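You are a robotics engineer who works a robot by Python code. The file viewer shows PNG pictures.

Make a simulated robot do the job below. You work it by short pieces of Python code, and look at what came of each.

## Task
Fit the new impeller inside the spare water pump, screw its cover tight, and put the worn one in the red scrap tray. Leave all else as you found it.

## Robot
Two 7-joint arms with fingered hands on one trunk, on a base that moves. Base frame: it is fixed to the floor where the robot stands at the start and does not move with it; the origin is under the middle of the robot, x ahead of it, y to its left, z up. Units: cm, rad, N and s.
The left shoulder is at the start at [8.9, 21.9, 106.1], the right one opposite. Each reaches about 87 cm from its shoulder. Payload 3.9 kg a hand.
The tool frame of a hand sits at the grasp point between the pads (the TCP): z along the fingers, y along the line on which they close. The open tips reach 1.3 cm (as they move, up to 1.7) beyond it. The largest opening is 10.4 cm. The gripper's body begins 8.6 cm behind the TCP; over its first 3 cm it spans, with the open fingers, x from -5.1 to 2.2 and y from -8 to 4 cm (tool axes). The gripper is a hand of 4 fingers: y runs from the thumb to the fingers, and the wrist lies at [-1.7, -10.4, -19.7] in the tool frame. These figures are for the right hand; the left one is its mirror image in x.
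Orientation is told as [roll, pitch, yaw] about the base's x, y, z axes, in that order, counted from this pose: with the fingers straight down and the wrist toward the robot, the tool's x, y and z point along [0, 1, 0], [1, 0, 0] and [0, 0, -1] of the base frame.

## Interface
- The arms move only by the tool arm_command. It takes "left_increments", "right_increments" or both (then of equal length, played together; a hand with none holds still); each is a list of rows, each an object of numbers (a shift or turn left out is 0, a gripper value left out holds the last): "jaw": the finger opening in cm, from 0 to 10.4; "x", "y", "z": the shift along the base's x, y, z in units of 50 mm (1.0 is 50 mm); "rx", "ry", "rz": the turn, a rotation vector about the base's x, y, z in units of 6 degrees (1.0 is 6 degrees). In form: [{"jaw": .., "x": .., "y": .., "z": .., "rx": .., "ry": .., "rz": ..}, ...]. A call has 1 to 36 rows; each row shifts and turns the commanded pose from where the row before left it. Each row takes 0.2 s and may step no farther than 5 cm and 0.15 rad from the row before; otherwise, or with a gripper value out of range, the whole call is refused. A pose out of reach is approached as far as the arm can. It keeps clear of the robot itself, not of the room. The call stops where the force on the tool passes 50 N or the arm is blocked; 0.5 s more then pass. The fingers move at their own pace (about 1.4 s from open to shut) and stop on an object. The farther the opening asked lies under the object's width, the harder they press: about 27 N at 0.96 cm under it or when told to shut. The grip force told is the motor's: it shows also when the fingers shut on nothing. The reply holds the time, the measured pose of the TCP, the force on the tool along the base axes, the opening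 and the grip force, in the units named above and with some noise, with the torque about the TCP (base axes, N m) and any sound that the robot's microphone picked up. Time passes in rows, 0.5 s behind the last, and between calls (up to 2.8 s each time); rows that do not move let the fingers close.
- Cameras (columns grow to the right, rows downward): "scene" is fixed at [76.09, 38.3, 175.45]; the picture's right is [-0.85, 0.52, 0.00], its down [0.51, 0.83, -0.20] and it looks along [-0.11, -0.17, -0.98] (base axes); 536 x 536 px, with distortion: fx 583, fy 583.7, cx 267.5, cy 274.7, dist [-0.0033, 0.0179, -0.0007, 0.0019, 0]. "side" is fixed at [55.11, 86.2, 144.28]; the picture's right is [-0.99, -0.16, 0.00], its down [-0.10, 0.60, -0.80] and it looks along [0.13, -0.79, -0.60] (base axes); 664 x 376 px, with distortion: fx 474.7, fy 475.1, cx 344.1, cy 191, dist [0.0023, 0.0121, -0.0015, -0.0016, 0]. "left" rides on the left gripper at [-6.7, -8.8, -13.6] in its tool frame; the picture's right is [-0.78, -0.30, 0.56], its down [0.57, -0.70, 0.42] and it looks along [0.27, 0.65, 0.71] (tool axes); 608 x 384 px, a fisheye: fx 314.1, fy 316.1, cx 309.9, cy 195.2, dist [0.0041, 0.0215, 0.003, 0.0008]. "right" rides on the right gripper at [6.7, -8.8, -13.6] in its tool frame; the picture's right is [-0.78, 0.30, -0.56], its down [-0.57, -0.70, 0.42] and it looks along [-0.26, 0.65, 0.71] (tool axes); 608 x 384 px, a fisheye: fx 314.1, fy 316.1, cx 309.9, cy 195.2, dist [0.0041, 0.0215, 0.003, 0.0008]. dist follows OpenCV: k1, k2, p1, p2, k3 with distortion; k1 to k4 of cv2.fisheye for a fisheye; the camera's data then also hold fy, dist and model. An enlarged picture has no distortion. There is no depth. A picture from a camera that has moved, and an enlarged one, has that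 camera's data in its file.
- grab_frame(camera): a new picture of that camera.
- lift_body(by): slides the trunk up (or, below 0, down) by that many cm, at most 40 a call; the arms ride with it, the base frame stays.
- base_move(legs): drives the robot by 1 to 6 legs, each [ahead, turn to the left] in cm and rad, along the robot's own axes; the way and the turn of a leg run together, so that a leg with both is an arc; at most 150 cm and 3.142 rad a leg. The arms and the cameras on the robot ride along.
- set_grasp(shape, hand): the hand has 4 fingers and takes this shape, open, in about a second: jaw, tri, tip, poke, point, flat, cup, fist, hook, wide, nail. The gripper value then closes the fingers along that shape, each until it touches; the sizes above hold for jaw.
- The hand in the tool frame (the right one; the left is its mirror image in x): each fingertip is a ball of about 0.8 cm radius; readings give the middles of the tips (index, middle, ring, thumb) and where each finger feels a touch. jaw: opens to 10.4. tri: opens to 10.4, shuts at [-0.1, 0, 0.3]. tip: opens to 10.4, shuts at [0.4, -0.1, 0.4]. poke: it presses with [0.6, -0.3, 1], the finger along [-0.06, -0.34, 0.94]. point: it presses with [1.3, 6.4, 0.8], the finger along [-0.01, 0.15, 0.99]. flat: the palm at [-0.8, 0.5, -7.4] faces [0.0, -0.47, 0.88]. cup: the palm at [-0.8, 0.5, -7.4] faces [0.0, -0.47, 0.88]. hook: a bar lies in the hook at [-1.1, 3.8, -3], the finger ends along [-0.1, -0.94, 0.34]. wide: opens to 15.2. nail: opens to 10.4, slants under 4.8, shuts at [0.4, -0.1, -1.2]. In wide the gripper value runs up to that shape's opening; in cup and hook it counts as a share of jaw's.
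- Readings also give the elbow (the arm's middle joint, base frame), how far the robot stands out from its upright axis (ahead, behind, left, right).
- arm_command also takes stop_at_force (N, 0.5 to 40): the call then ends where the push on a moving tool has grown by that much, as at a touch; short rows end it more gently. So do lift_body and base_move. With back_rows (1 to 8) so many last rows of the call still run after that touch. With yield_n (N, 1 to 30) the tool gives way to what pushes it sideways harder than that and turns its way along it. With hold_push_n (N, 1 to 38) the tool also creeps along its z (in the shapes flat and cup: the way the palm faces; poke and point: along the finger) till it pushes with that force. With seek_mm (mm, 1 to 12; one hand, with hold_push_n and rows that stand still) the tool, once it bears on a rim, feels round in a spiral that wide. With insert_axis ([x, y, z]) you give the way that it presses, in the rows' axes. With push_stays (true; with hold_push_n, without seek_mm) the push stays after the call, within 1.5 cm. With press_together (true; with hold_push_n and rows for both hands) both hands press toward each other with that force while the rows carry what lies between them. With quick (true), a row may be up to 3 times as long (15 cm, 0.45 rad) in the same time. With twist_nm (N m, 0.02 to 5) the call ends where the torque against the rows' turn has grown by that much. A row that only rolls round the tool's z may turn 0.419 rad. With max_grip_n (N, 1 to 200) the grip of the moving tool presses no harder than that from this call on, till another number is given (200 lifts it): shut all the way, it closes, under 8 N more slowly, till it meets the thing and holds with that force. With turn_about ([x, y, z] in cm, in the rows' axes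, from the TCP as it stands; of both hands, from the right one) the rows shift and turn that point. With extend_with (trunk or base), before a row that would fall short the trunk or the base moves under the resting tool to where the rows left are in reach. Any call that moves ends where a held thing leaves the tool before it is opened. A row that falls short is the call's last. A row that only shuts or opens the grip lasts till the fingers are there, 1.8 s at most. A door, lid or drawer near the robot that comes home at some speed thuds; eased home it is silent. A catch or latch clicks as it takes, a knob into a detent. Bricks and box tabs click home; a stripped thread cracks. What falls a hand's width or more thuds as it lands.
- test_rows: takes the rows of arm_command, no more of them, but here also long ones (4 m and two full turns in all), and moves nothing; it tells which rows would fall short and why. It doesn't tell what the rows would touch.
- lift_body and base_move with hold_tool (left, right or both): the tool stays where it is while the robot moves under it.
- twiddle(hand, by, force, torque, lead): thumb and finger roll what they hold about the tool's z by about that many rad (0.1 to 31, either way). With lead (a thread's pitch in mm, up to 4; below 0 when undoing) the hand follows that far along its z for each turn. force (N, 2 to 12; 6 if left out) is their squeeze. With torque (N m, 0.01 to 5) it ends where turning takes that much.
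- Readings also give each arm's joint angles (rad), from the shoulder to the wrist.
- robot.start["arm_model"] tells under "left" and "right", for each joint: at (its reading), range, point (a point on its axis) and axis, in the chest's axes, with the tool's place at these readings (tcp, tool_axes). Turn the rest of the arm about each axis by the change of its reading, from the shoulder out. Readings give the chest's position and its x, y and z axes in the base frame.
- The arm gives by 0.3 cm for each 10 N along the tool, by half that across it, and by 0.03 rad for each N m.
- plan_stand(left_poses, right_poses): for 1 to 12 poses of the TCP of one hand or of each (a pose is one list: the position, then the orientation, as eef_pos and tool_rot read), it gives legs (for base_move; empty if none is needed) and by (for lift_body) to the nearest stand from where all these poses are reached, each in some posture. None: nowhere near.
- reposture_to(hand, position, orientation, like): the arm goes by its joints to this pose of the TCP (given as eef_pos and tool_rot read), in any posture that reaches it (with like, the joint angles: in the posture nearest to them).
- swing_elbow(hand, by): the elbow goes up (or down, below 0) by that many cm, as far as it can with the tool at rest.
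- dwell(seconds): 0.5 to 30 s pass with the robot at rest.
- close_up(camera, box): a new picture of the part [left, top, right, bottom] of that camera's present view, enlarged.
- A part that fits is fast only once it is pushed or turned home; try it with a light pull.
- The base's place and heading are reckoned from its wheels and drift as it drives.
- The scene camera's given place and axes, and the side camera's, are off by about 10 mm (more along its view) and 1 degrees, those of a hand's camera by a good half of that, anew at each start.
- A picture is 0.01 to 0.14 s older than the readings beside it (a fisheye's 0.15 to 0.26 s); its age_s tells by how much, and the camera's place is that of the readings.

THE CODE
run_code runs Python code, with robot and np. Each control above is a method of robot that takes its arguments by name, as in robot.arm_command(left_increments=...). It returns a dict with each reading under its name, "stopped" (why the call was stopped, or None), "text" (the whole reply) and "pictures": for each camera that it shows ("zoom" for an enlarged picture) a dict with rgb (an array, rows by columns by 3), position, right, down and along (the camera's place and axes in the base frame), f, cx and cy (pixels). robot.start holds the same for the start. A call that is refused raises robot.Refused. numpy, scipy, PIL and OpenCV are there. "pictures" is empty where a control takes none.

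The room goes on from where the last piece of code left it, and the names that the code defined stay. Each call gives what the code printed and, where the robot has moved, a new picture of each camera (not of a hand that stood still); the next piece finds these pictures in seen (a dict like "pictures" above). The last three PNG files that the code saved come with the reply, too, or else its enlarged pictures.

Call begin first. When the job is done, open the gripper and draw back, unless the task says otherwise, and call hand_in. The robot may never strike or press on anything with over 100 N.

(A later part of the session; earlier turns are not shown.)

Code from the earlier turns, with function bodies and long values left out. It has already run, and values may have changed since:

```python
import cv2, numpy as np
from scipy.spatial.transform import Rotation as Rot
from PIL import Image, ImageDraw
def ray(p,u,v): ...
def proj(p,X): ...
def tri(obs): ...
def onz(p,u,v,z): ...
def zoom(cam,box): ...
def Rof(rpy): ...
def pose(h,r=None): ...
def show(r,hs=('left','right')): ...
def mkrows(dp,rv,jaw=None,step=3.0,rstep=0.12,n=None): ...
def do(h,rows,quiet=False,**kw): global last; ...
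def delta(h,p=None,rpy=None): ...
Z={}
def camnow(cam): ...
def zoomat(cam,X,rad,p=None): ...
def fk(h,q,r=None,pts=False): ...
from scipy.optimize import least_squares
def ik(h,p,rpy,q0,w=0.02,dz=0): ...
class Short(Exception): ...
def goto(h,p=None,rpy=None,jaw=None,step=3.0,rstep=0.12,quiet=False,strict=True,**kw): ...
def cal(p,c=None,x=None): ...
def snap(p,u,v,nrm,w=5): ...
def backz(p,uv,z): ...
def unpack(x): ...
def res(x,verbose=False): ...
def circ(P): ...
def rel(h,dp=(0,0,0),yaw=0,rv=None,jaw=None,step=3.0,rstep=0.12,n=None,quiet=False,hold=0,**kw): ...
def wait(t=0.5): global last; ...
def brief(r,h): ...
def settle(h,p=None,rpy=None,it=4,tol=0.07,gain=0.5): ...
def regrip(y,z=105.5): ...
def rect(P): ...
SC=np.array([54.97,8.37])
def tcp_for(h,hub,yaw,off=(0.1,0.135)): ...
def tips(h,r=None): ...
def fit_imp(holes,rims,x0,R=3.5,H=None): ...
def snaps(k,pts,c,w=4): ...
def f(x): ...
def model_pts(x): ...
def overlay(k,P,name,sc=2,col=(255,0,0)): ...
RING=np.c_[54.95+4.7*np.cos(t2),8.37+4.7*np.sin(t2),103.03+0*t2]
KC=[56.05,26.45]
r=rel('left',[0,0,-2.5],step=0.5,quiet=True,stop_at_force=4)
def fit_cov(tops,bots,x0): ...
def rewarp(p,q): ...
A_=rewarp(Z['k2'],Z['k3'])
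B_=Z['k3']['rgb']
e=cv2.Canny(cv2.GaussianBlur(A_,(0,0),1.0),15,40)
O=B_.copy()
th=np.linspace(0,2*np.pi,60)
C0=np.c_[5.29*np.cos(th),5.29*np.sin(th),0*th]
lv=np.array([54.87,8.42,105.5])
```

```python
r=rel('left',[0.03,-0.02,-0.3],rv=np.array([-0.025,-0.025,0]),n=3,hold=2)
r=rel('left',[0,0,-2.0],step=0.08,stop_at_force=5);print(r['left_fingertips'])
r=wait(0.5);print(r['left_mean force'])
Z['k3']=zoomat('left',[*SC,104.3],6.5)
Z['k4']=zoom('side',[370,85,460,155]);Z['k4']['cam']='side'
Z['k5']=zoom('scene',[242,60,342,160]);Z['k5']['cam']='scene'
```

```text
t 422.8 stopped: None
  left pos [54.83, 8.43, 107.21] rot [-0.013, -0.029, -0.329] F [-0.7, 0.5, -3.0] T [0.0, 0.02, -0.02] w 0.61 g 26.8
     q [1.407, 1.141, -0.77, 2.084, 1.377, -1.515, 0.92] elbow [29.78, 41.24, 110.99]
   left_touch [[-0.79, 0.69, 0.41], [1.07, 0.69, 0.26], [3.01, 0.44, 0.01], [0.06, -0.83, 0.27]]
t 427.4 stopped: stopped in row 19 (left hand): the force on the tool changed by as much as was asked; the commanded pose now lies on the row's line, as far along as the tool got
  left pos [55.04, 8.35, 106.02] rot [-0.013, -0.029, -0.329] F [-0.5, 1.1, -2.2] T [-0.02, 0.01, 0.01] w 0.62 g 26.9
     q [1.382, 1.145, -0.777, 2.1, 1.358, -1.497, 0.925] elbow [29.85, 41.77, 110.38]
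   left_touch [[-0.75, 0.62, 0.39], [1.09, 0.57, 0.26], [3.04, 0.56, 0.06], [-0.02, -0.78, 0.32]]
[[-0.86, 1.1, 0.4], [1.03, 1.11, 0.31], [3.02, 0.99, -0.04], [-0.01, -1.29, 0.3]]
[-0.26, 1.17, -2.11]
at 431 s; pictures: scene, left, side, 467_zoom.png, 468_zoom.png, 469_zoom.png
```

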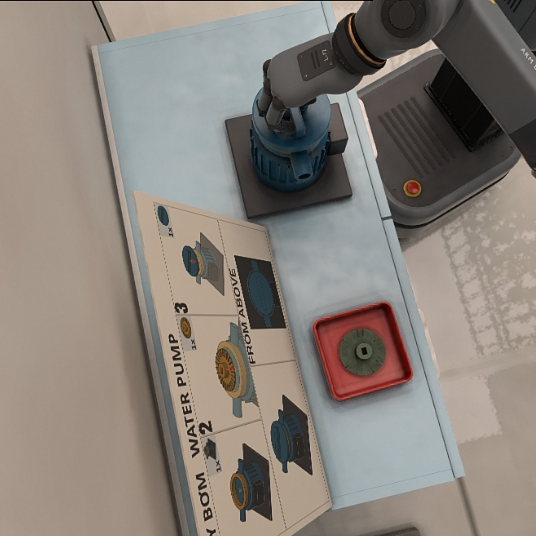

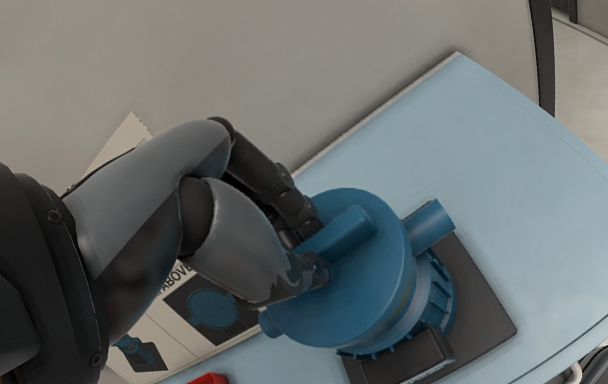

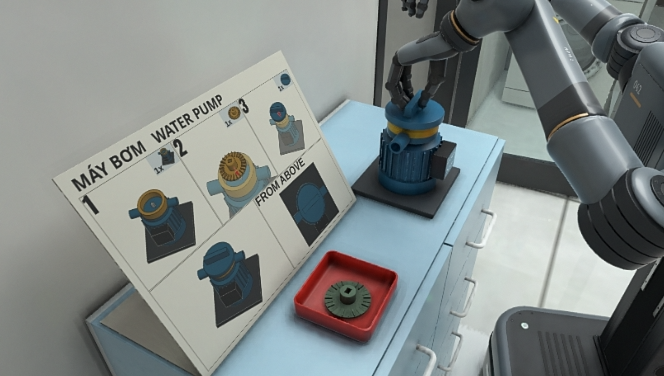

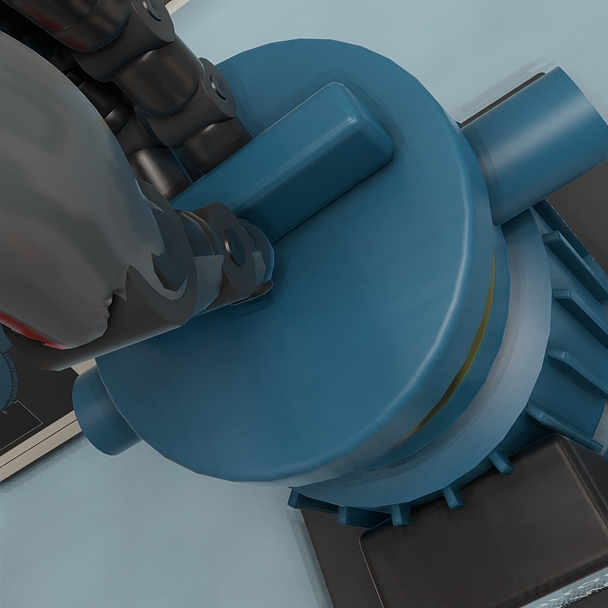

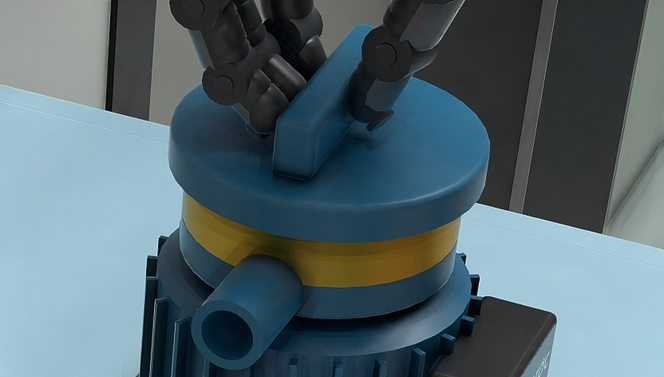

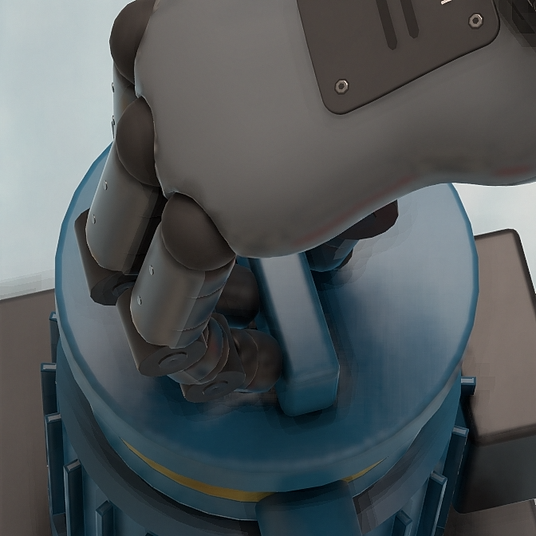

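```python
r=rel('left',[0,0,-0.3],n=3,hold=3,quiet=True);brief(r,'left');print(r.get('left_mean force'))
for i in range(6):
    r=rel('left',[0,0,-0.01],yaw=-0.28,n=4,quiet=True,twist_nm=0.4);brief(r,'left')
    if r['stopped'] or abs(r['left_wrist_torque'][2])>0.35:break
print(r['left_fingertips']);print(r['text'].splitlines()[-3:])
Z['k4']=zoom('side',[370,85,460,155]);Z['k4']['cam']='side'
```

```text
t 434.1 [55.05, 8.36, 106.0] [-0.013, -0.032, -0.328] F [-0.7, 2.7, 3.0] T [0.02, 0.01, -0.04] w 0.62 g 26.8 | None []
[-0.26, 2.91, 3.42]
t 435.6 [55.04, 8.34, 106.0] [-0.015, -0.039, -0.613] F [1.0, 2.9, 1.9] T [0.03, 0.02, 0.06] w 0.62 g 27.6 | None []
t 437.1 [55.03, 8.31, 105.97] [-0.014, -0.039, -0.889] F [1.0, 1.1, 5.2] T [0.03, 0.01, 0.08] w 0.59 g 27.2 | None []
t 438.6 [54.94, 8.34, 105.99] [-0.012, -0.031, -1.171] F [2.1, 1.8, 3.8] T [0.02, 0.03, 0.07] w 0.59 g 27.0 | None []
t 440.1 [54.93, 8.31, 105.99] [-0.017, -0.033, -1.448] F [0.8, 2.1, 2.7] T [0.03, 0.02, 0.07] w 0.59 g 27.0 | None []
t 441.5 [54.91, 8.3, 105.98] [-0.017, -0.035, -1.729] F [0.9, 0.6, 3.0] T [0.01, -0.01, 0.05] w 0.55 g 27.1 | None []
t 443.7 [54.96, 8.34, 106.06] [-0.015, -0.033, -2.015] F [-1.9, 1.2, 0.7] T [0.0, -0.02, 0.05] w 0.54 g 27.6 | None []
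[[-0.86, 1.1, 0.4], [1.1, 1.14, 0.44], [3.02, 0.99, -0.04], [-0.01, -1.29, 0.3]]
['stands out: [66.9, 23.5, 41.9, 52.8]', 'chest position: [0.14, -0.03, 105.01]', 'chest axes: [[1.0, 0.0, -0.0002], [0.0, 1.0, 0.0], [0.0002, 0.0, 1.0]]']
at 445 s; pictures: scene, left, side, 478_zoom.png
```

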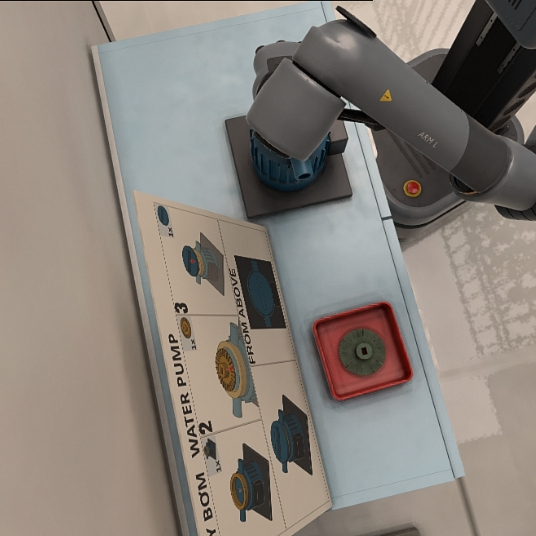

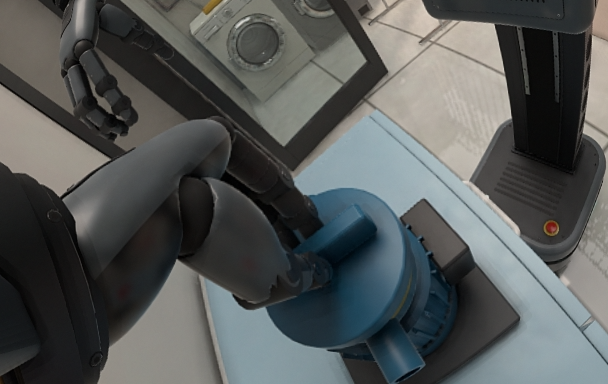

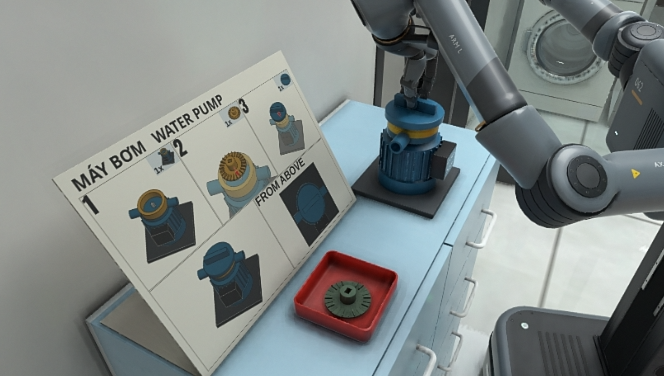

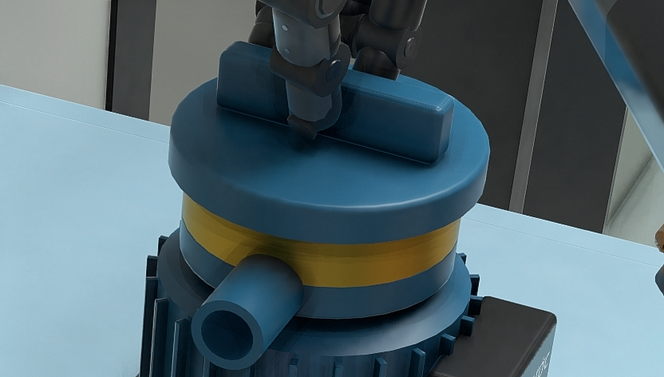

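```python
for i in range(4):
    r=rel('left',[0,0,-0.0+0.15],n=1,quiet=True,hold=3);brief(r,'left');print(r.get('left_mean force'))
    if r['left_mean force'][2]<-6:break
r=rel('left',[0,0,-0.15*(i+1)+0.1],n=2,quiet=True,hold=2);brief(r,'left')
Z['k4']=zoom('side',[370,85,460,155]);Z['k4']['cam']='side'
P=backz(cal(Z['k4']),[(228,46),(447,98)],106.0);print(P,np.arctan2(*(P[0]-P[1])[[1,0]]))
```

```text
t 447.4 [54.95, 8.35, 106.06] [-0.016, -0.035, -2.013] F [-0.3, 0.5, 0.7] T [-0.03, -0.02, 0.06] w 0.54 g 26.8 | None []
[0.0, 0.04, 0.9]
t 448.6 [54.96, 8.35, 106.09] [-0.016, -0.035, -2.013] F [-1.3, 0.2, -4.5] T [-0.02, -0.02, 0.05] w 0.54 g 27.3 | None []
[-1.33, 0.21, -4.13]
t 449.8 [54.97, 8.35, 106.1] [-0.017, -0.035, -2.013] F [-2.1, 0.2, -7.7] T [-0.03, -0.01, 0.03] w 0.54 g 27.2 | None []
[-2.89, -0.28, -7.05]
t 451.0 [54.96, 8.35, 106.07] [-0.016, -0.035, -2.013] F [-0.8, 0.4, -1.1] T [0.01, 0.01, 0.03] w 0.54 g 26.8 | None []
[[ 58.606   6.633 106.   ]
 [ 51.297   9.176 106.   ]] -0.3348444509886279
at 452 s; pictures: scene, side, 484_zoom.png
```

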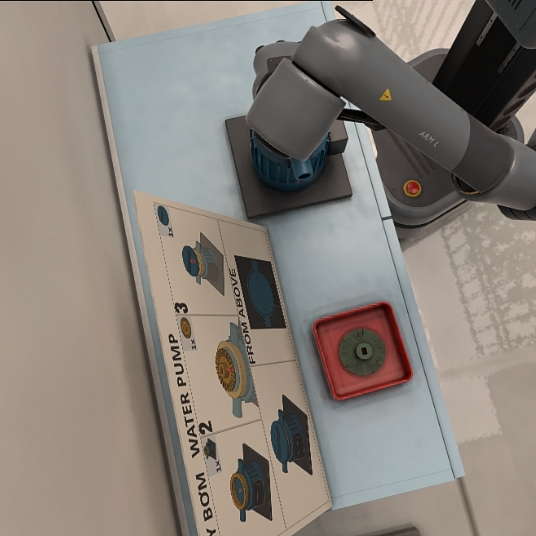

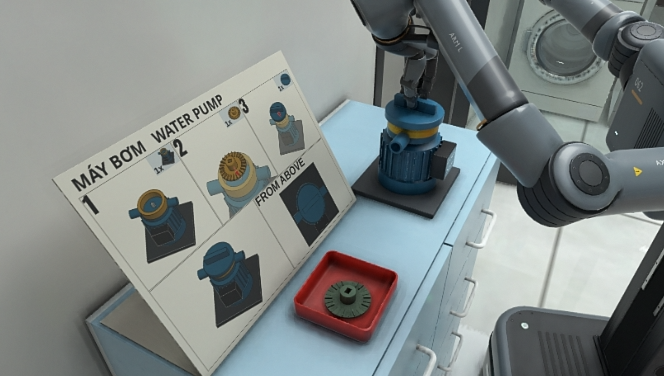

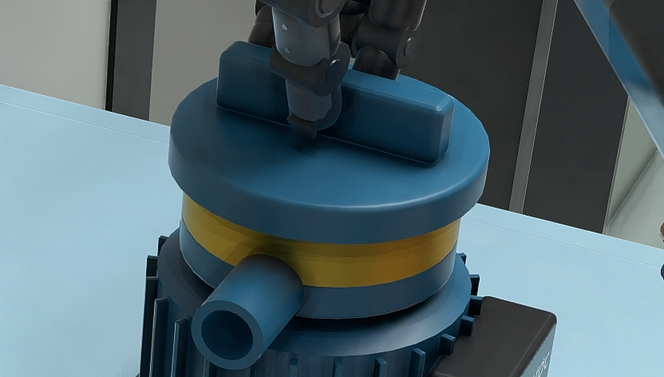

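```python
PC=np.array([54.96,8.37])
def regrip(y,z=105.5):
    r=do('left',[{'jaw':3.5},{},{}],quiet=True)
    r=rel('left',[0,0,3.0],quiet=True,step=1.5)
    y0=pose('left')[1][2]
    r=rel('left',yaw=y-y0,quiet=True,rstep=0.14)
    settle('left',[*PC,z+3],[0,0,y],it=2)
    r=rel('left',[0,0,-2.95],step=0.5,quiet=True,stop_at_force=5)
    if r['stopped']: raise Short('touch')
    settle('left',[*PC,z],[0,0,y],it=3)
    r=do('left',[{'jaw':0.0},{},{}],quiet=True);print(r['left_fingertips'])
def stroke():
    for i in range(8):
        r=rel('left',[0,0,-0.02],yaw=-0.4,n=4,quiet=True,twist_nm=0.3);brief(r,'left')
        if r['stopped'] or abs(r['left_wrist_torque'][2])>0.3:return False
    return True
regrip(1.17,105.75);ok=stroke()
Z['k4']=zoom('side',[370,85,460,155]);Z['k4']['cam']='side'
if ok:
    regrip(1.17,105.68);ok=stroke()
    Z['k5']=zoom('side',[370,85,460,155]);Z['k5']['cam']='side'
```

```text
settled left [ 55.01   8.26 108.71] [ 0.005 -0.001  1.17 ]
settled left [ 54.96   8.41 105.74] [ 0.006 -0.002  1.17 ]
[[-0.82, 1.22, 0.37], [1.13, 1.2, 0.4], [2.96, 1.18, 0.0], [-0.03, -1.27, 0.26]]
t 478.2 [54.81, 8.3, 105.68] [0.001, -0.001, 0.768] F [-0.8, 0.4, -0.2] T [-0.02, -0.06, 0.09] w 0.9 g 27.1 | None []
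t 479.8 [54.81, 8.28, 105.67] [0.002, -0.004, 0.374] F [-0.2, 1.1, 0.6] T [-0.02, -0.07, 0.08] w 0.89 g 27.0 | None []
t 481.4 [54.81, 8.27, 105.65] [-0.003, -0.007, -0.028] F [-1.0, -1.0, 2.2] T [-0.08, -0.02, 0.09] w 0.9 g 26.6 | None []
t 482.8 [54.87, 8.3, 105.63] [0.002, -0.005, -0.423] F [-0.5, 0.4, 3.5] T [-0.04, 0.01, 0.07] w 0.9 g 27.0 | None []
t 484.3 [54.85, 8.29, 105.62] [0.002, -0.006, -0.83] F [-1.1, -1.1, 2.1] T [-0.04, -0.02, 0.06] w 0.89 g 27.0 | None []
t 485.9 [54.84, 8.35, 105.51] [0.004, -0.004, -1.225] F [-0.6, -0.7, 1.8] T [0.01, 0.01, 0.1] w 0.89 g 27.0 | None []
t 487.4 [54.81, 8.35, 105.49] [0.003, 0.0, -1.627] F [-3.3, -0.6, 1.4] T [-0.02, -0.01, 0.08] w 0.95 g 27.0 | None []
t 488.9 [54.79, 8.39, 105.46] [0.003, -0.003, -2.029] F [-3.2, -0.7, 4.6] T [0.01, 0.0, 0.06] w 0.95 g 27.4 | None []
settled left [ 54.99   8.36 108.6 ] [-0.001 -0.002  1.168]
settled left [ 54.9    8.36 105.73] [0.001 0.004 1.17 ]
[[-0.8, 1.19, 0.38], [1.12, 1.25, 0.41], [3.05, 1.29, -0.03], [-0.01, -1.14, 0.17]]
t 514.5 [54.97, 8.42, 105.52] [0.002, -0.001, 0.767] F [-0.4, 0.2, 0.5] T [0.02, -0.01, 0.09] w 0.7 g 26.9 | None []
t 516.0 [54.95, 8.41, 105.51] [0.0, -0.004, 0.369] F [-0.2, 0.7, 0.3] T [0.01, -0.02, 0.09] w 0.7 g 27.0 | None []
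t 517.6 [55.02, 8.29, 105.46] [0.004, 0.002, -0.029] F [-0.7, 0.7, 1.0] T [0.0, -0.04, 0.04] w 0.7 g 27.4 | None []
t 519.1 [55.03, 8.28, 105.44] [0.002, -0.001, -0.432] F [-1.7, 0.4, 3.4] T [-0.03, -0.01, 0.05] w 0.7 g 26.7 | None []
t 520.6 [55.01, 8.27, 105.43] [0.001, 0.006, -0.83] F [-2.9, 1.9, 2.7] T [-0.01, -0.02, 0.11] w 0.7 g 27.0 | None []
t 522.1 [54.98, 8.28, 105.41] [0.001, -0.002, -1.231] F [-0.9, 2.3, 2.4] T [-0.05, 0.02, 0.07] w 0.7 g 27.3 | None []
t 523.8 [54.81, 8.36, 105.42] [0.0, 0.004, -1.631] F [-2.7, 2.1, 5.3] T [-0.06, -0.02, 0.09] w 0.65 g 27.1 | None []
t 525.3 [54.8, 8.4, 105.41] [0.002, 0.001, -2.034] F [-1.6, 0.6, 3.8] T [-0.05, -0.01, 0.08] w 0.65 g 26.8 | None []
at 526 s; pictures: scene, left, side, 509_zoom.png, 533_zoom.png
```

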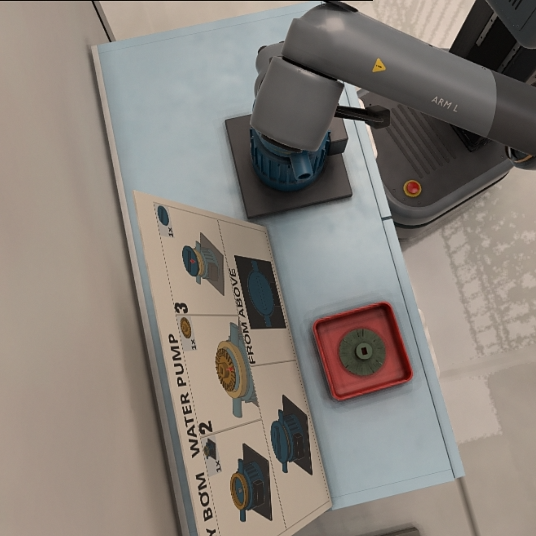

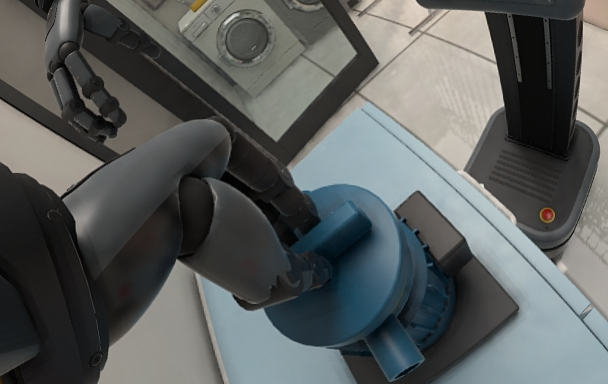

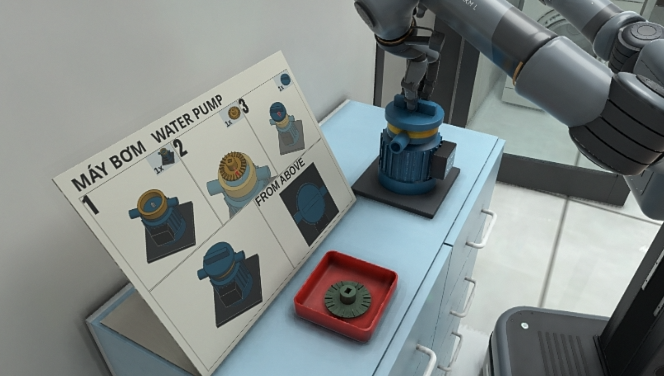

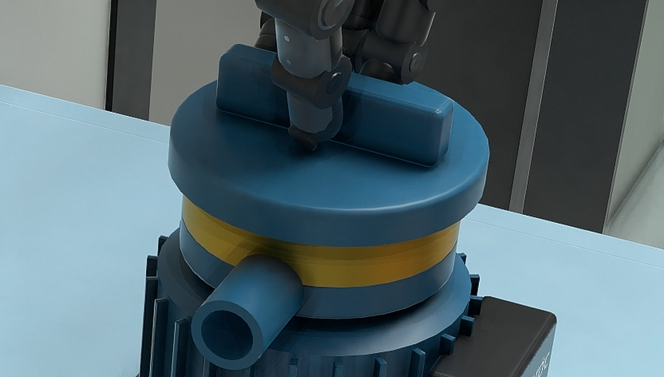

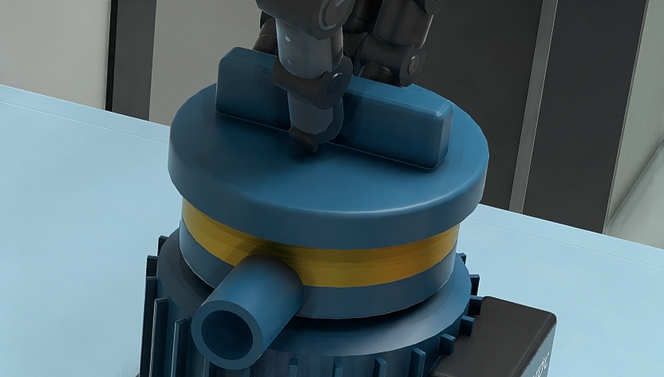

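```python
for z in (105.58,105.5,105.42):
    regrip(1.17,z);ok=stroke()
    Z['k5']=zoom('side',[370,85,460,155]);Z['k5']['cam']='side'
    if not ok:break
```

```text
settled left [ 54.97   8.35 108.49] [-0.002  0.004  1.173]
settled left [ 54.96   8.35 105.62] [0.002 0.001 1.166]
[[-0.81, 1.01, 0.52], [1.11, 0.94, 0.41], [2.97, 0.85, 0.11], [0.1, -1.38, 0.27]]
t 552.6 [55.0, 8.56, 105.63] [-0.003, -0.007, 0.776] F [4.7, 0.0, 3.2] T [-0.02, -0.08, 0.05] w 0.39 g 26.8 | None []
t 554.1 [55.13, 8.55, 105.56] [0.0, -0.009, 0.373] F [3.2, 0.2, 2.1] T [-0.05, -0.05, 0.11] w 0.38 g 26.9 | None []
t 555.5 [55.16, 8.41, 105.69] [0.0, -0.006, -0.028] F [2.9, 1.6, 2.0] T [-0.02, -0.09, 0.07] w 0.38 g 27.6 | None []
t 557.1 [55.1, 8.28, 105.63] [0.0, -0.004, -0.427] F [4.9, -0.6, 3.1] T [-0.05, -0.09, 0.07] w 0.37 g 27.0 | None []
t 558.5 [55.05, 8.24, 105.63] [0.002, -0.008, -0.828] F [3.2, -1.5, 2.5] T [-0.08, -0.03, 0.07] w 0.3 g 26.6 | None []
t 560.0 [54.94, 8.17, 105.53] [0.003, -0.004, -1.227] F [0.4, -1.9, 3.6] T [-0.05, -0.02, 0.09] w 0.29 g 27.2 | None []
t 561.6 [54.88, 8.28, 105.43] [0.005, -0.009, -1.626] F [-0.3, -2.0, 3.8] T [-0.05, 0.01, 0.06] w 0.29 g 27.0 | None []
t 563.1 [54.84, 8.32, 105.39] [0.005, -0.008, -2.023] F [-1.2, -2.1, 5.2] T [-0.02, 0.06, 0.04] w 0.37 g 27.3 | None []
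settled left [ 54.89   8.42 108.65] [-0.002 -0.002  1.173]
settled left [ 54.99   8.46 105.55] [0.005 0.002 1.168]
[[-0.86, 1.07, 0.4], [1.1, 1.05, 0.29], [3.01, 0.93, 0.13], [0.01, -1.39, 0.29]]
t 588.8 [55.01, 8.39, 105.43] [0.001, -0.003, 0.766] F [0.8, 1.5, 1.9] T [-0.01, -0.09, 0.04] w 0.53 g 27.0 | None []
t 590.2 [54.97, 8.32, 105.5] [-0.004, -0.003, 0.369] F [1.5, 2.5, 2.8] T [0.01, -0.07, 0.04] w 0.51 g 26.7 | None []
t 591.9 [54.97, 8.28, 105.5] [-0.001, -0.003, -0.031] F [2.6, 0.7, 3.3] T [-0.09, -0.06, 0.06] w 0.46 g 27.0 | None []
t 593.5 [54.98, 8.23, 105.42] [0.006, -0.004, -0.431] F [3.5, -1.7, 3.0] T [-0.07, -0.04, 0.06] w 0.45 g 26.4 | None []
t 594.9 [54.96, 8.19, 105.4] [0.006, -0.003, -0.829] F [1.0, -1.3, 4.2] T [-0.05, -0.03, 0.07] w 0.45 g 27.3 | None []
t 596.6 [54.99, 8.19, 105.42] [0.006, -0.009, -1.231] F [-0.7, -1.7, 4.2] T [-0.05, 0.01, 0.07] w 0.45 g 26.5 | None []
t 597.9 [54.94, 8.18, 105.4] [0.008, -0.007, -1.627] F [-0.5, -0.3, 4.9] T [-0.05, 0.0, 0.09] w 0.43 g 27.1 | None []
t 599.4 [54.83, 8.21, 105.43] [0.009, -0.007, -2.034] F [-0.5, -1.5, 5.2] T [0.01, 0.03, 0.04] w 0.43 g 27.0 | None []
settled left [ 54.99   8.37 108.34] [ 0.003 -0.003  1.169]
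settled left [ 54.95   8.36 105.43] [-0.009 -0.002  1.171]
[[-0.76, 1.21, 0.43], [1.07, 1.07, 0.44], [3.01, 1.04, 0.14], [-0.01, -1.17, 0.34]]
t 624.9 [54.9, 8.34, 105.39] [-0.002, -0.004, 0.769] F [-1.4, -2.6, 0.6] T [0.02, -0.04, 0.07] w 0.71 g 26.8 | None []
t 626.4 [54.88, 8.32, 105.38] [-0.007, 0.0, 0.373] F [-0.6, -1.1, -0.4] T [-0.04, -0.03, 0.07] w 0.7 g 27.1 | None []
t 627.9 [54.9, 8.32, 105.35] [-0.003, -0.003, -0.028] F [-1.6, -2.1, -0.4] T [-0.05, 0.0, 0.07] w 0.7 g 27.1 | None []
t 629.5 [54.86, 8.31, 105.34] [-0.002, -0.002, -0.428] F [-3.3, -2.0, 0.3] T [-0.04, 0.01, 0.12] w 0.7 g 26.3 | None []
t 631.0 [54.82, 8.23, 105.32] [0.0, -0.002, -0.828] F [-3.2, -2.3, 1.2] T [-0.02, -0.02, 0.08] w 0.7 g 27.3 | None []
t 632.6 [54.78, 8.27, 105.32] [-0.002, -0.003, -1.23] F [-1.3, -1.7, -0.7] T [-0.02, 0.02, 0.11] w 0.68 g 27.1 | None []
t 634.2 [54.82, 8.5, 105.24] [-0.004, -0.006, -1.627] F [-3.7, -1.6, 2.0] T [-0.03, 0.06, 0.07] w 0.68 g 27.0 | None []
t 635.7 [54.82, 8.54, 105.22] [-0.002, 0.0, -2.022] F [-3.0, 0.9, 1.3] T [-0.02, 0.03, 0.06] w 0.68 g 27.1 | None []
at 636 s; pictures: scene, side, 558_zoom.png, 582_zoom.png, 606_zoom.png
```

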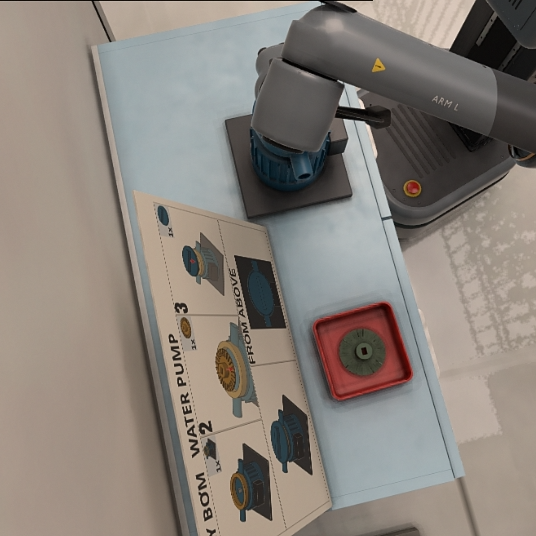

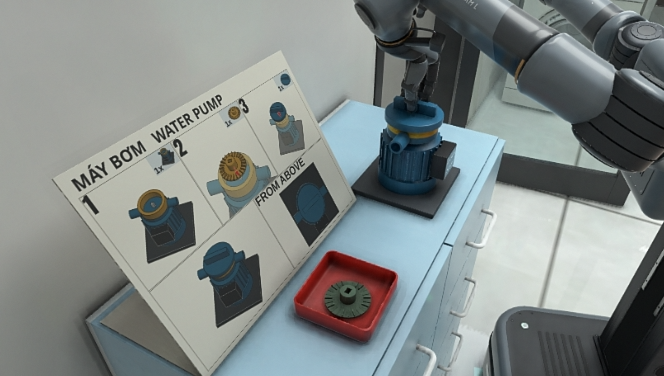

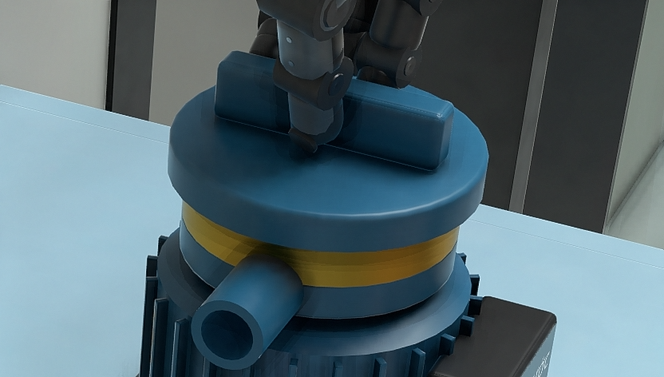

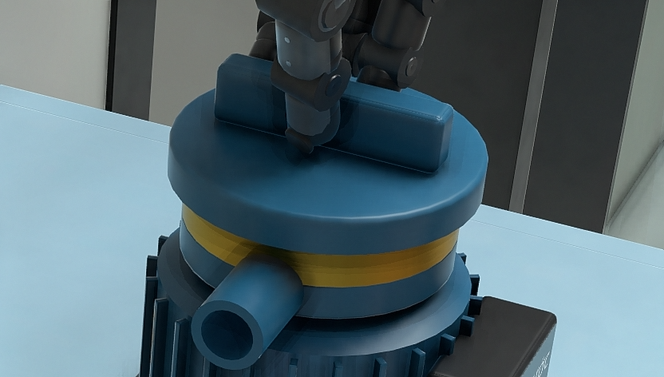

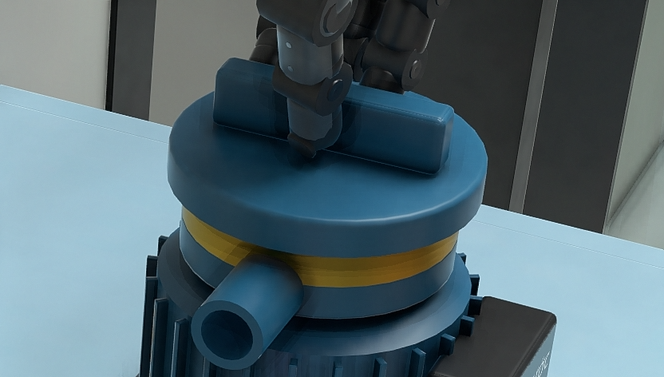

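```python
r=do('left',[{'jaw':3.5},{},{}],quiet=True)
r=rel('left',[0,0,6.0],quiet=True,step=1.5)
r=goto('left',[53,18,115],[0,0,-1.0],quiet=True)
r=goto('left',[44,36,116],[0,0,-0.3],quiet=True,jaw=10.4)
Z['k4']=zoom('side',[370,85,460,155]);Z['k4']['cam']='side'
P=backz(cal(Z['k4']),[(225,62),(446,112)],105.65);print(P,np.arctan2(*(P[0]-P[1])[[1,0]]))
r=goto('right',[*PC,113],[0,0,1.2],quiet=True,jaw=3.5,max_grip_n=200)
r=rel('right',[0,0,-4.7],quiet=True,step=1.2)
settle('right',[*PC,108.3],[0,0,1.2],it=2)
t=robot.test_rows(right_increments=mkrows([0,0,-3],[0,0,0])+mkrows([0,0,0],[0,0,-2.1],rstep=0.12));print(t['text'])
```

```text
[[ 58.641   7.134 105.65 ]
 [ 51.282   9.477 105.65 ]] -0.3082269743452369
settled right [ 55.01   8.33 108.29] [ 0.    -0.001  1.198]
every row is in reach
right fingertips at the last pose, as now bent (base frame): [[57.3, 6.8, 104.9], [55.7, 5.6, 104.9], [54.1, 4.2, 105.3], [53.4, 10.3, 105.0]]
at 653 s; pictures: scene, right, left, side, 612_zoom.png
```

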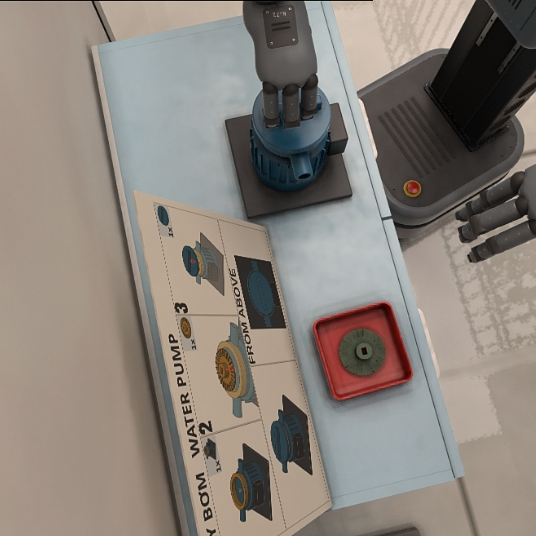

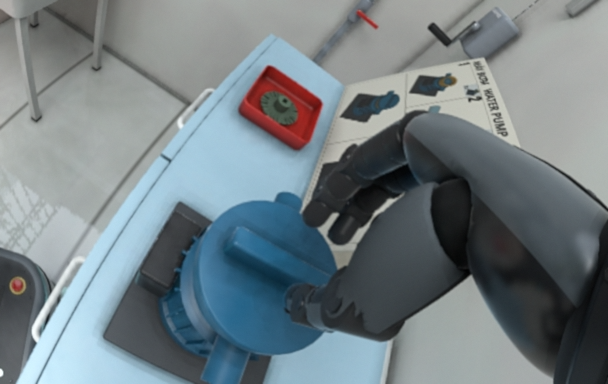

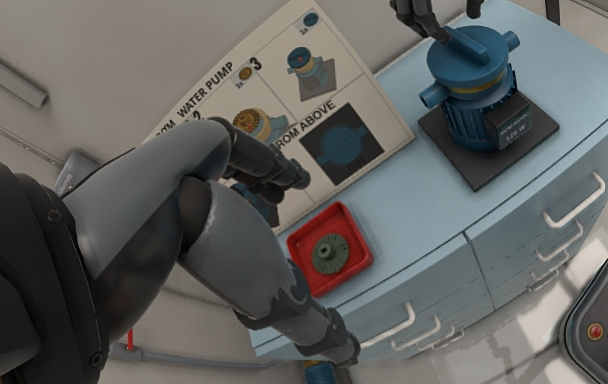

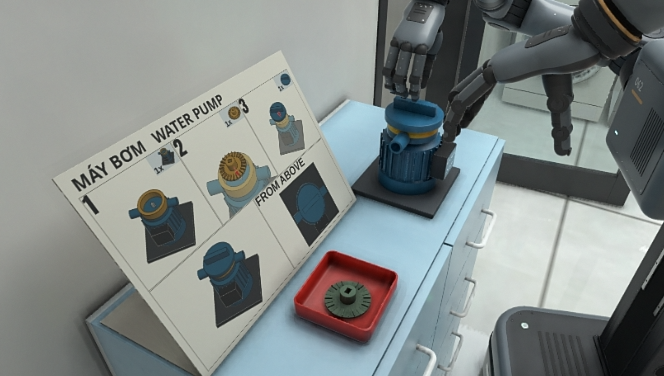

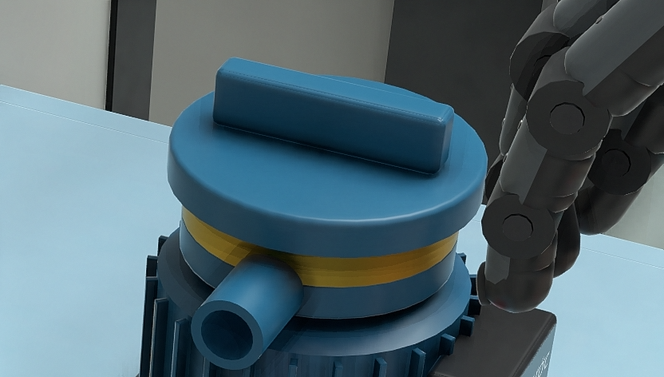

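```python
r=goto('left',[41,38,118],[0,0,-0.3],quiet=True)
r=rel('right',[0,0,-3.0],yaw=0.05,step=0.4,quiet=True,stop_at_force=4)
settle('right',[*PC,105.3],[0,0,1.25],it=3)
r=do('right',[{'jaw':0.0},{},{}]);print(r['right_fingertips'])
for i in range(16):
    y=pose('right')[1][2]
    r=rel('right',[0,0,-0.005],yaw=-0.25 if y>0.3 else -0.08,n=3,quiet=True,twist_nm=0.5);brief(r,'right')
    if r['stopped'] or abs(r['right_wrist_torque'][2])>0.6 or r['right_tool_rot'][2]<-0.75:break
print(r['right_fingertips'],r['right_joint angles']);print(r['text'].splitlines()[-2:])
Z['k4']=zoom('side',[370,85,460,155]);Z['k4']['cam']='side'
```

```text
settled right [ 54.91   8.31 105.39] [0.    0.    1.249]
t 661.4 stopped: None
  right pos [54.92, 8.44, 105.4] rot [-0.001, -0.002, 1.253] F [1.0, 2.1, 0.8] T [0.05, -0.03, 0.08] w 0.79 g 27.2
     q [1.559, 0.696, -0.873, 1.648, 1.679, -1.326, 0.061] elbow [36.68, -29.83, 110.63]
   right_touch [[0.82, 0.59, 0.4], [-1.12, 0.64, 0.43], [-3.03, 0.67, -0.03], [-0.09, -0.71, 0.17]]
[[0.84, 1.07, 0.39], [-1.05, 1.16, 0.49], [-3.05, 1.18, 0.01], [0.03, -1.28, 0.18]]
t 662.4 [54.93, 8.43, 105.4] [0.002, -0.006, 1.0] F [1.7, 1.3, -0.6] T [0.05, 0.0, 0.06] w 0.82 g 26.8 | None []
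t 663.4 [54.96, 8.42, 105.4] [0.001, 0.001, 0.75] F [1.0, 1.5, -0.1] T [0.02, -0.03, 0.13] w 0.79 g 27.1 | None []
t 664.4 [55.05, 8.39, 105.43] [0.0, -0.002, 0.509] F [1.0, 1.9, -1.2] T [0.02, -0.02, 0.05] w 0.73 g 27.1 | None []
t 665.5 [55.08, 8.36, 105.43] [0.002, 0.002, 0.254] F [-0.9, 1.3, 0.8] T [0.05, -0.01, 0.06] w 0.69 g 26.8 | None []
t 666.4 [55.07, 8.35, 105.43] [0.003, -0.001, 0.179] F [1.0, 2.4, -0.1] T [0.02, -0.01, 0.11] w 0.69 g 26.9 | None []
t 667.3 [55.07, 8.37, 105.43] [-0.002, 0.001, 0.1] F [3.4, 0.4, -0.2] T [0.01, -0.03, 0.16] w 0.67 g 26.3 | None []
t 668.2 [55.07, 8.36, 105.43] [0.0, -0.004, 0.023] F [2.9, 0.1, 0.1] T [-0.01, -0.04, 0.23] w 0.7 g 27.4 | None []
t 669.0 [55.08, 8.36, 105.43] [0.003, -0.002, -0.055] F [2.8, 1.5, -0.5] T [-0.07, -0.04, 0.33] w 0.66 g 26.6 | None []
t 669.9 [55.07, 8.38, 105.43] [-0.001, -0.003, -0.133] F [5.9, -0.4, 0.9] T [-0.05, -0.04, 0.42] w 0.69 g 27.6 | None []
t 670.8 [55.23, 8.45, 105.33] [0.0, 0.0, -0.212] F [2.3, 1.1, 0.2] T [0.0, -0.08, 0.45] w 0.74 g 27.3 | None []
t 671.7 [55.24, 8.46, 105.32] [-0.003, -0.003, -0.292] F [3.2, 0.0, -1.4] T [-0.03, -0.01, 0.54] w 0.78 g 26.6 | None []
t 672.6 [55.25, 8.43, 105.32] [-0.004, -0.002, -0.368] F [2.4, 0.2, -0.1] T [-0.02, -0.01, 0.62] w 0.8 g 27.1 | None []
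[[0.65, 0.8, 0.3], [-1.04, 1.32, 0.44], [-3.02, 1.66, 0.15], [-0.21, -1.39, 0.29]] [1.934, 0.569, -1.288, 1.676, 1.367, -1.782, 1.817]
['chest position: [0.12, 0.05, 105.06]', 'chest axes: [[1.0, 0.0, -0.001], [0.0, 1.0, -0.0003], [0.001, 0.0003, 1.0]]']
at 673 s; pictures: scene, right, left, side, 641_zoom.png
```

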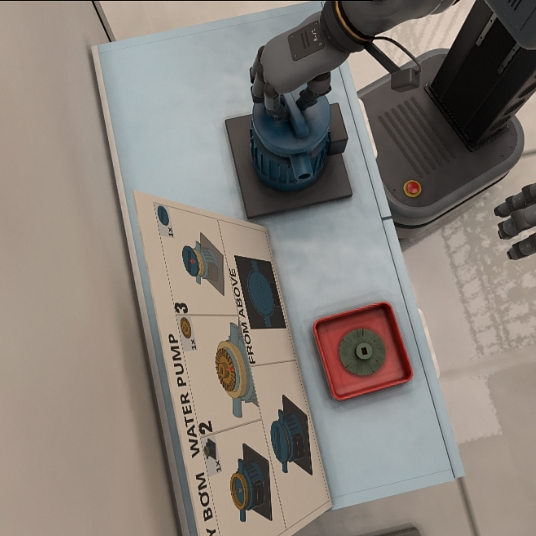

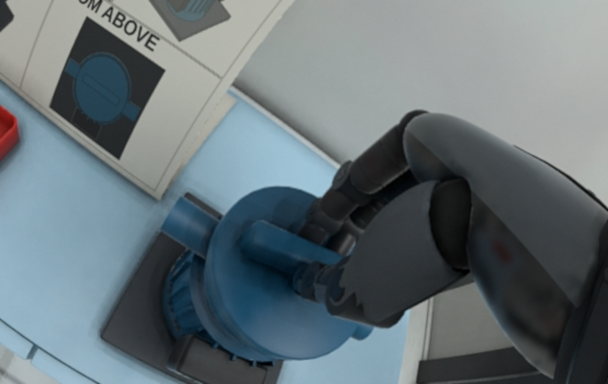

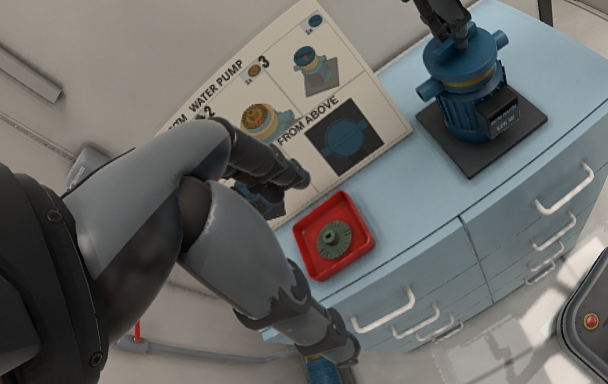

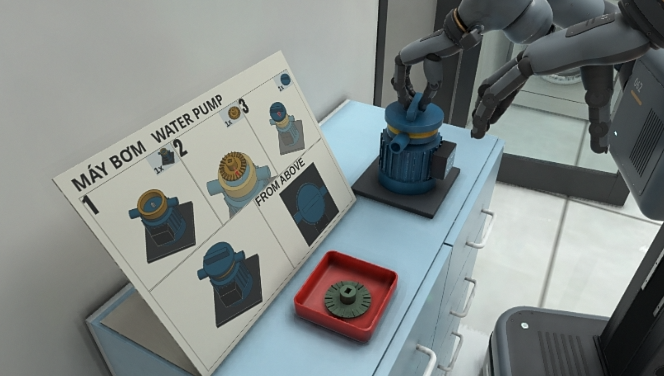

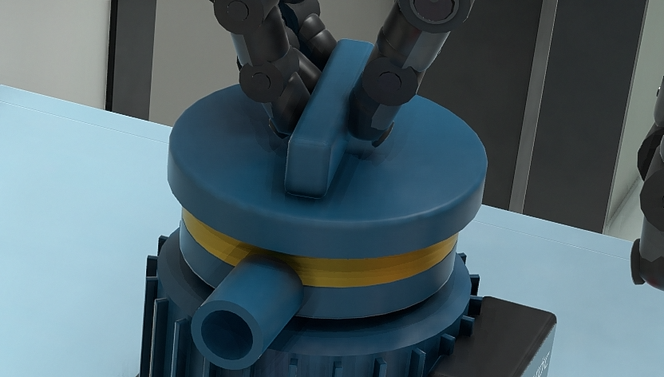

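```python
ims=[]
for i in range(4):
    r=rel('right',yaw=-0.06,n=3,quiet=True,twist_nm=0.4);brief(r,'right');print('   ',r['right_fingertips'])
    z=zoom('side',[370,85,460,155]);z['cam']='side';Z['t%d'%i]=z;ims.append(z['rgb'][20:300,150:500])
    if r['stopped'] or abs(r['right_wrist_torque'][2])>0.95:break
ref=rewarp(Z['si1'],z)[20:300,150:500]
while len(ims)<5: ims.append(0*ref)
Image.fromarray(np.vstack([np.hstack(ims[:3]),np.hstack([ims[3],ims[4],ref])])).save('o1.png')
```

```text
t 673.7 [55.24, 8.42, 105.33] [0.001, -0.003, -0.429] F [4.5, -0.6, 0.0] T [-0.06, 0.01, 0.66] w 0.78 g 26.8 | None []
    [[0.65, 0.8, 0.3], [-1.04, 1.32, 0.44], [-3.09, 1.64, 0.16], [-0.12, -1.43, 0.19]]
t 674.6 [55.02, 8.39, 105.33] [-0.001, -0.004, -0.49] F [3.8, -1.5, 0.3] T [0.03, 0.02, 0.59] w 0.79 g 27.1 | None []
    [[0.68, 0.9, 0.34], [-1.04, 1.32, 0.44], [-3.12, 1.75, 0.0], [-0.12, -1.43, 0.19]]
t 675.5 [55.03, 8.39, 105.34] [-0.004, -0.004, -0.543] F [5.8, -0.2, 0.0] T [0.01, -0.01, 0.79] w 0.79 g 26.1 | None []
    [[0.66, 0.82, 0.28], [-1.04, 1.32, 0.44], [-3.16, 1.77, 0.08], [-0.12, -1.43, 0.19]]
t 676.4 [55.19, 8.35, 105.26] [-0.001, -0.005, -0.6] F [5.3, -1.8, 0.6] T [0.01, 0.01, 1.0] w 0.77 g 26.8 | None []
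    [[0.66, 0.82, 0.28], [-1.04, 1.32, 0.44], [-3.09, 1.92, 0.09], [-0.2, -1.48, 0.2]]
at 676 s; pictures: scene, right, side, o1.png
```

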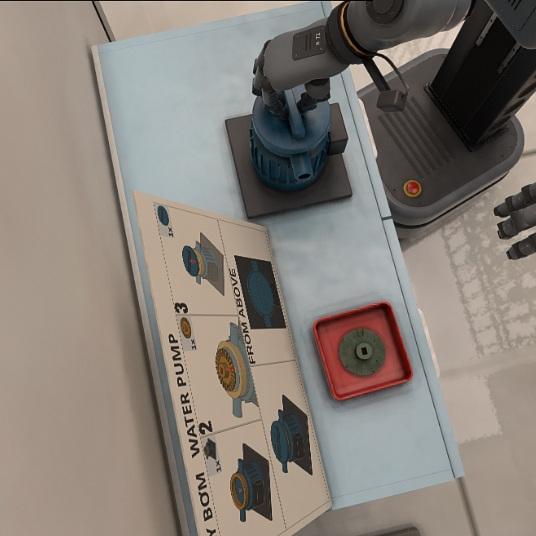

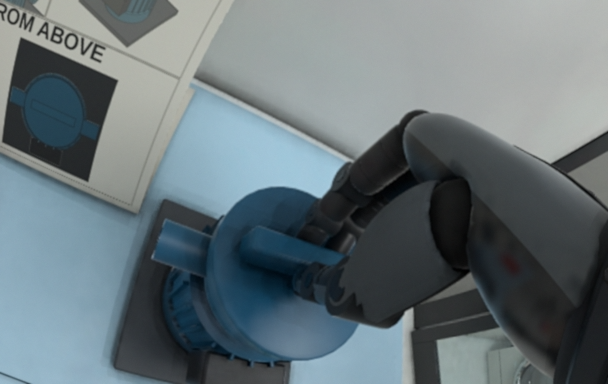

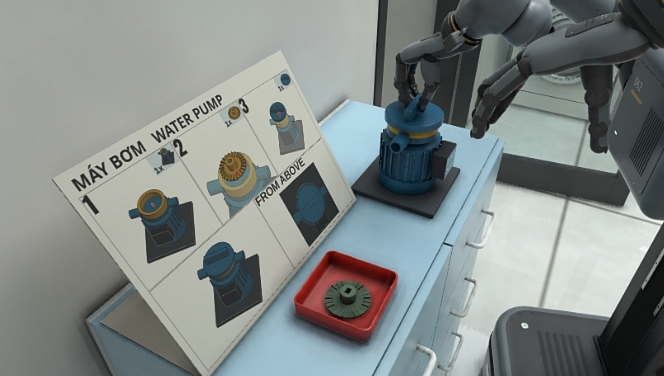

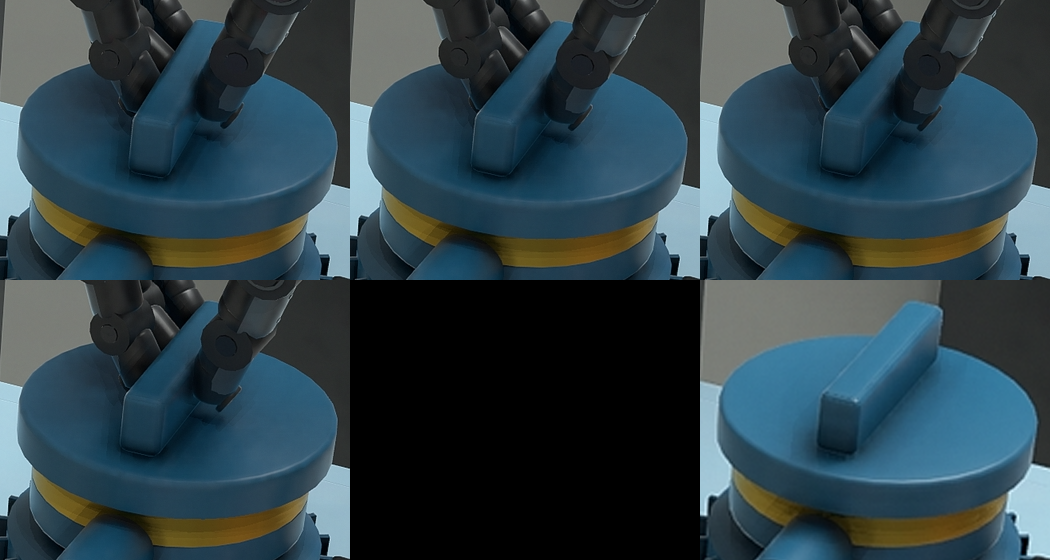

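```python
z=zoom('side',[340,85,480,225])
e=cv2.Canny(cv2.GaussianBlur(Z['si1']['rgb'],(0,0),1.0),20,50)
O=z['rgb'].copy();O[e>0]=(255,0,0)
Image.fromarray(np.vstack([np.hstack([Z['si1']['rgb'][:,160:490],z['rgb'][:,160:490],O[:,160:490]])])).resize((1485,565),Image.BICUBIC).save('o1.png')
```

```text
at 676 s; pictures: o1.png
```

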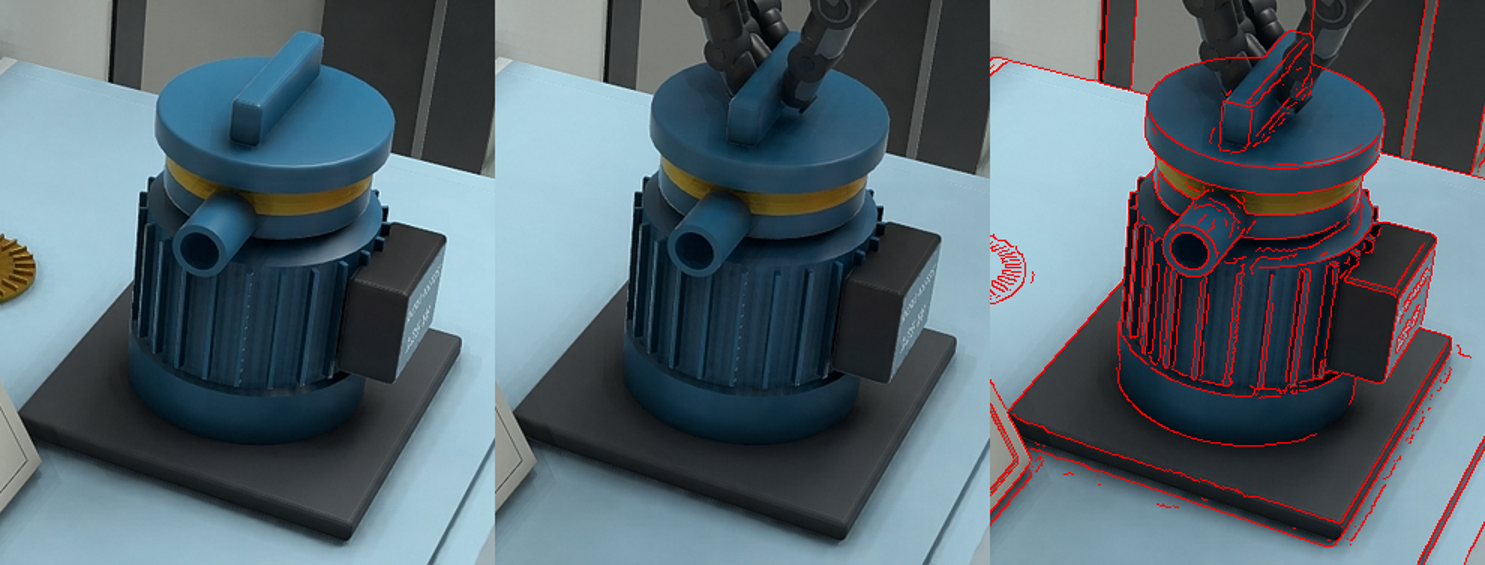

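```python
r=do('right',[{'jaw':2.5},{},{'jaw':5.0},{},{}])
r=rel('right',[0,0,7],step=1.2,quiet=True)
r=goto('right',[50,-6,116],[0,0,0.1],quiet=True,jaw=10.4)
r=goto('right',[48,-22,115],[0,0,0.3],quiet=True)
wait(2.0)
z=zoom('side',[340,85,480,225])
z2_=zoom('scene',[215,55,365,225])
z3_=zoom('side',[270,225,420,350])
Image.fromarray(np.hstack([Z['sc1']['rgb'],z2_['rgb']])).save('o1.png')
Image.fromarray(np.hstack([z['rgb'],z3_['rgb']])).save('o2.png')
Image.fromarray(np.hstack([robot.start['pictures']['scene']['rgb'],camnow('scene')[0]['rgb']])).save('o3.png')
```

```text
t 678.7 stopped: None
  right pos [55.01, 8.27, 105.37] rot [-0.001, -0.004, -0.573] F [0.6, -0.2, 0.3] T [0.0, 0.01, 0.0] w 2.67 g 0.1
     q [2.084, 0.531, -1.443, 1.595, 1.534, -1.77, 1.995] elbow [33.6, -20.78, 122.97]
at 690 s; pictures: scene, right, side, o1.png, o2.png, o3.png
```

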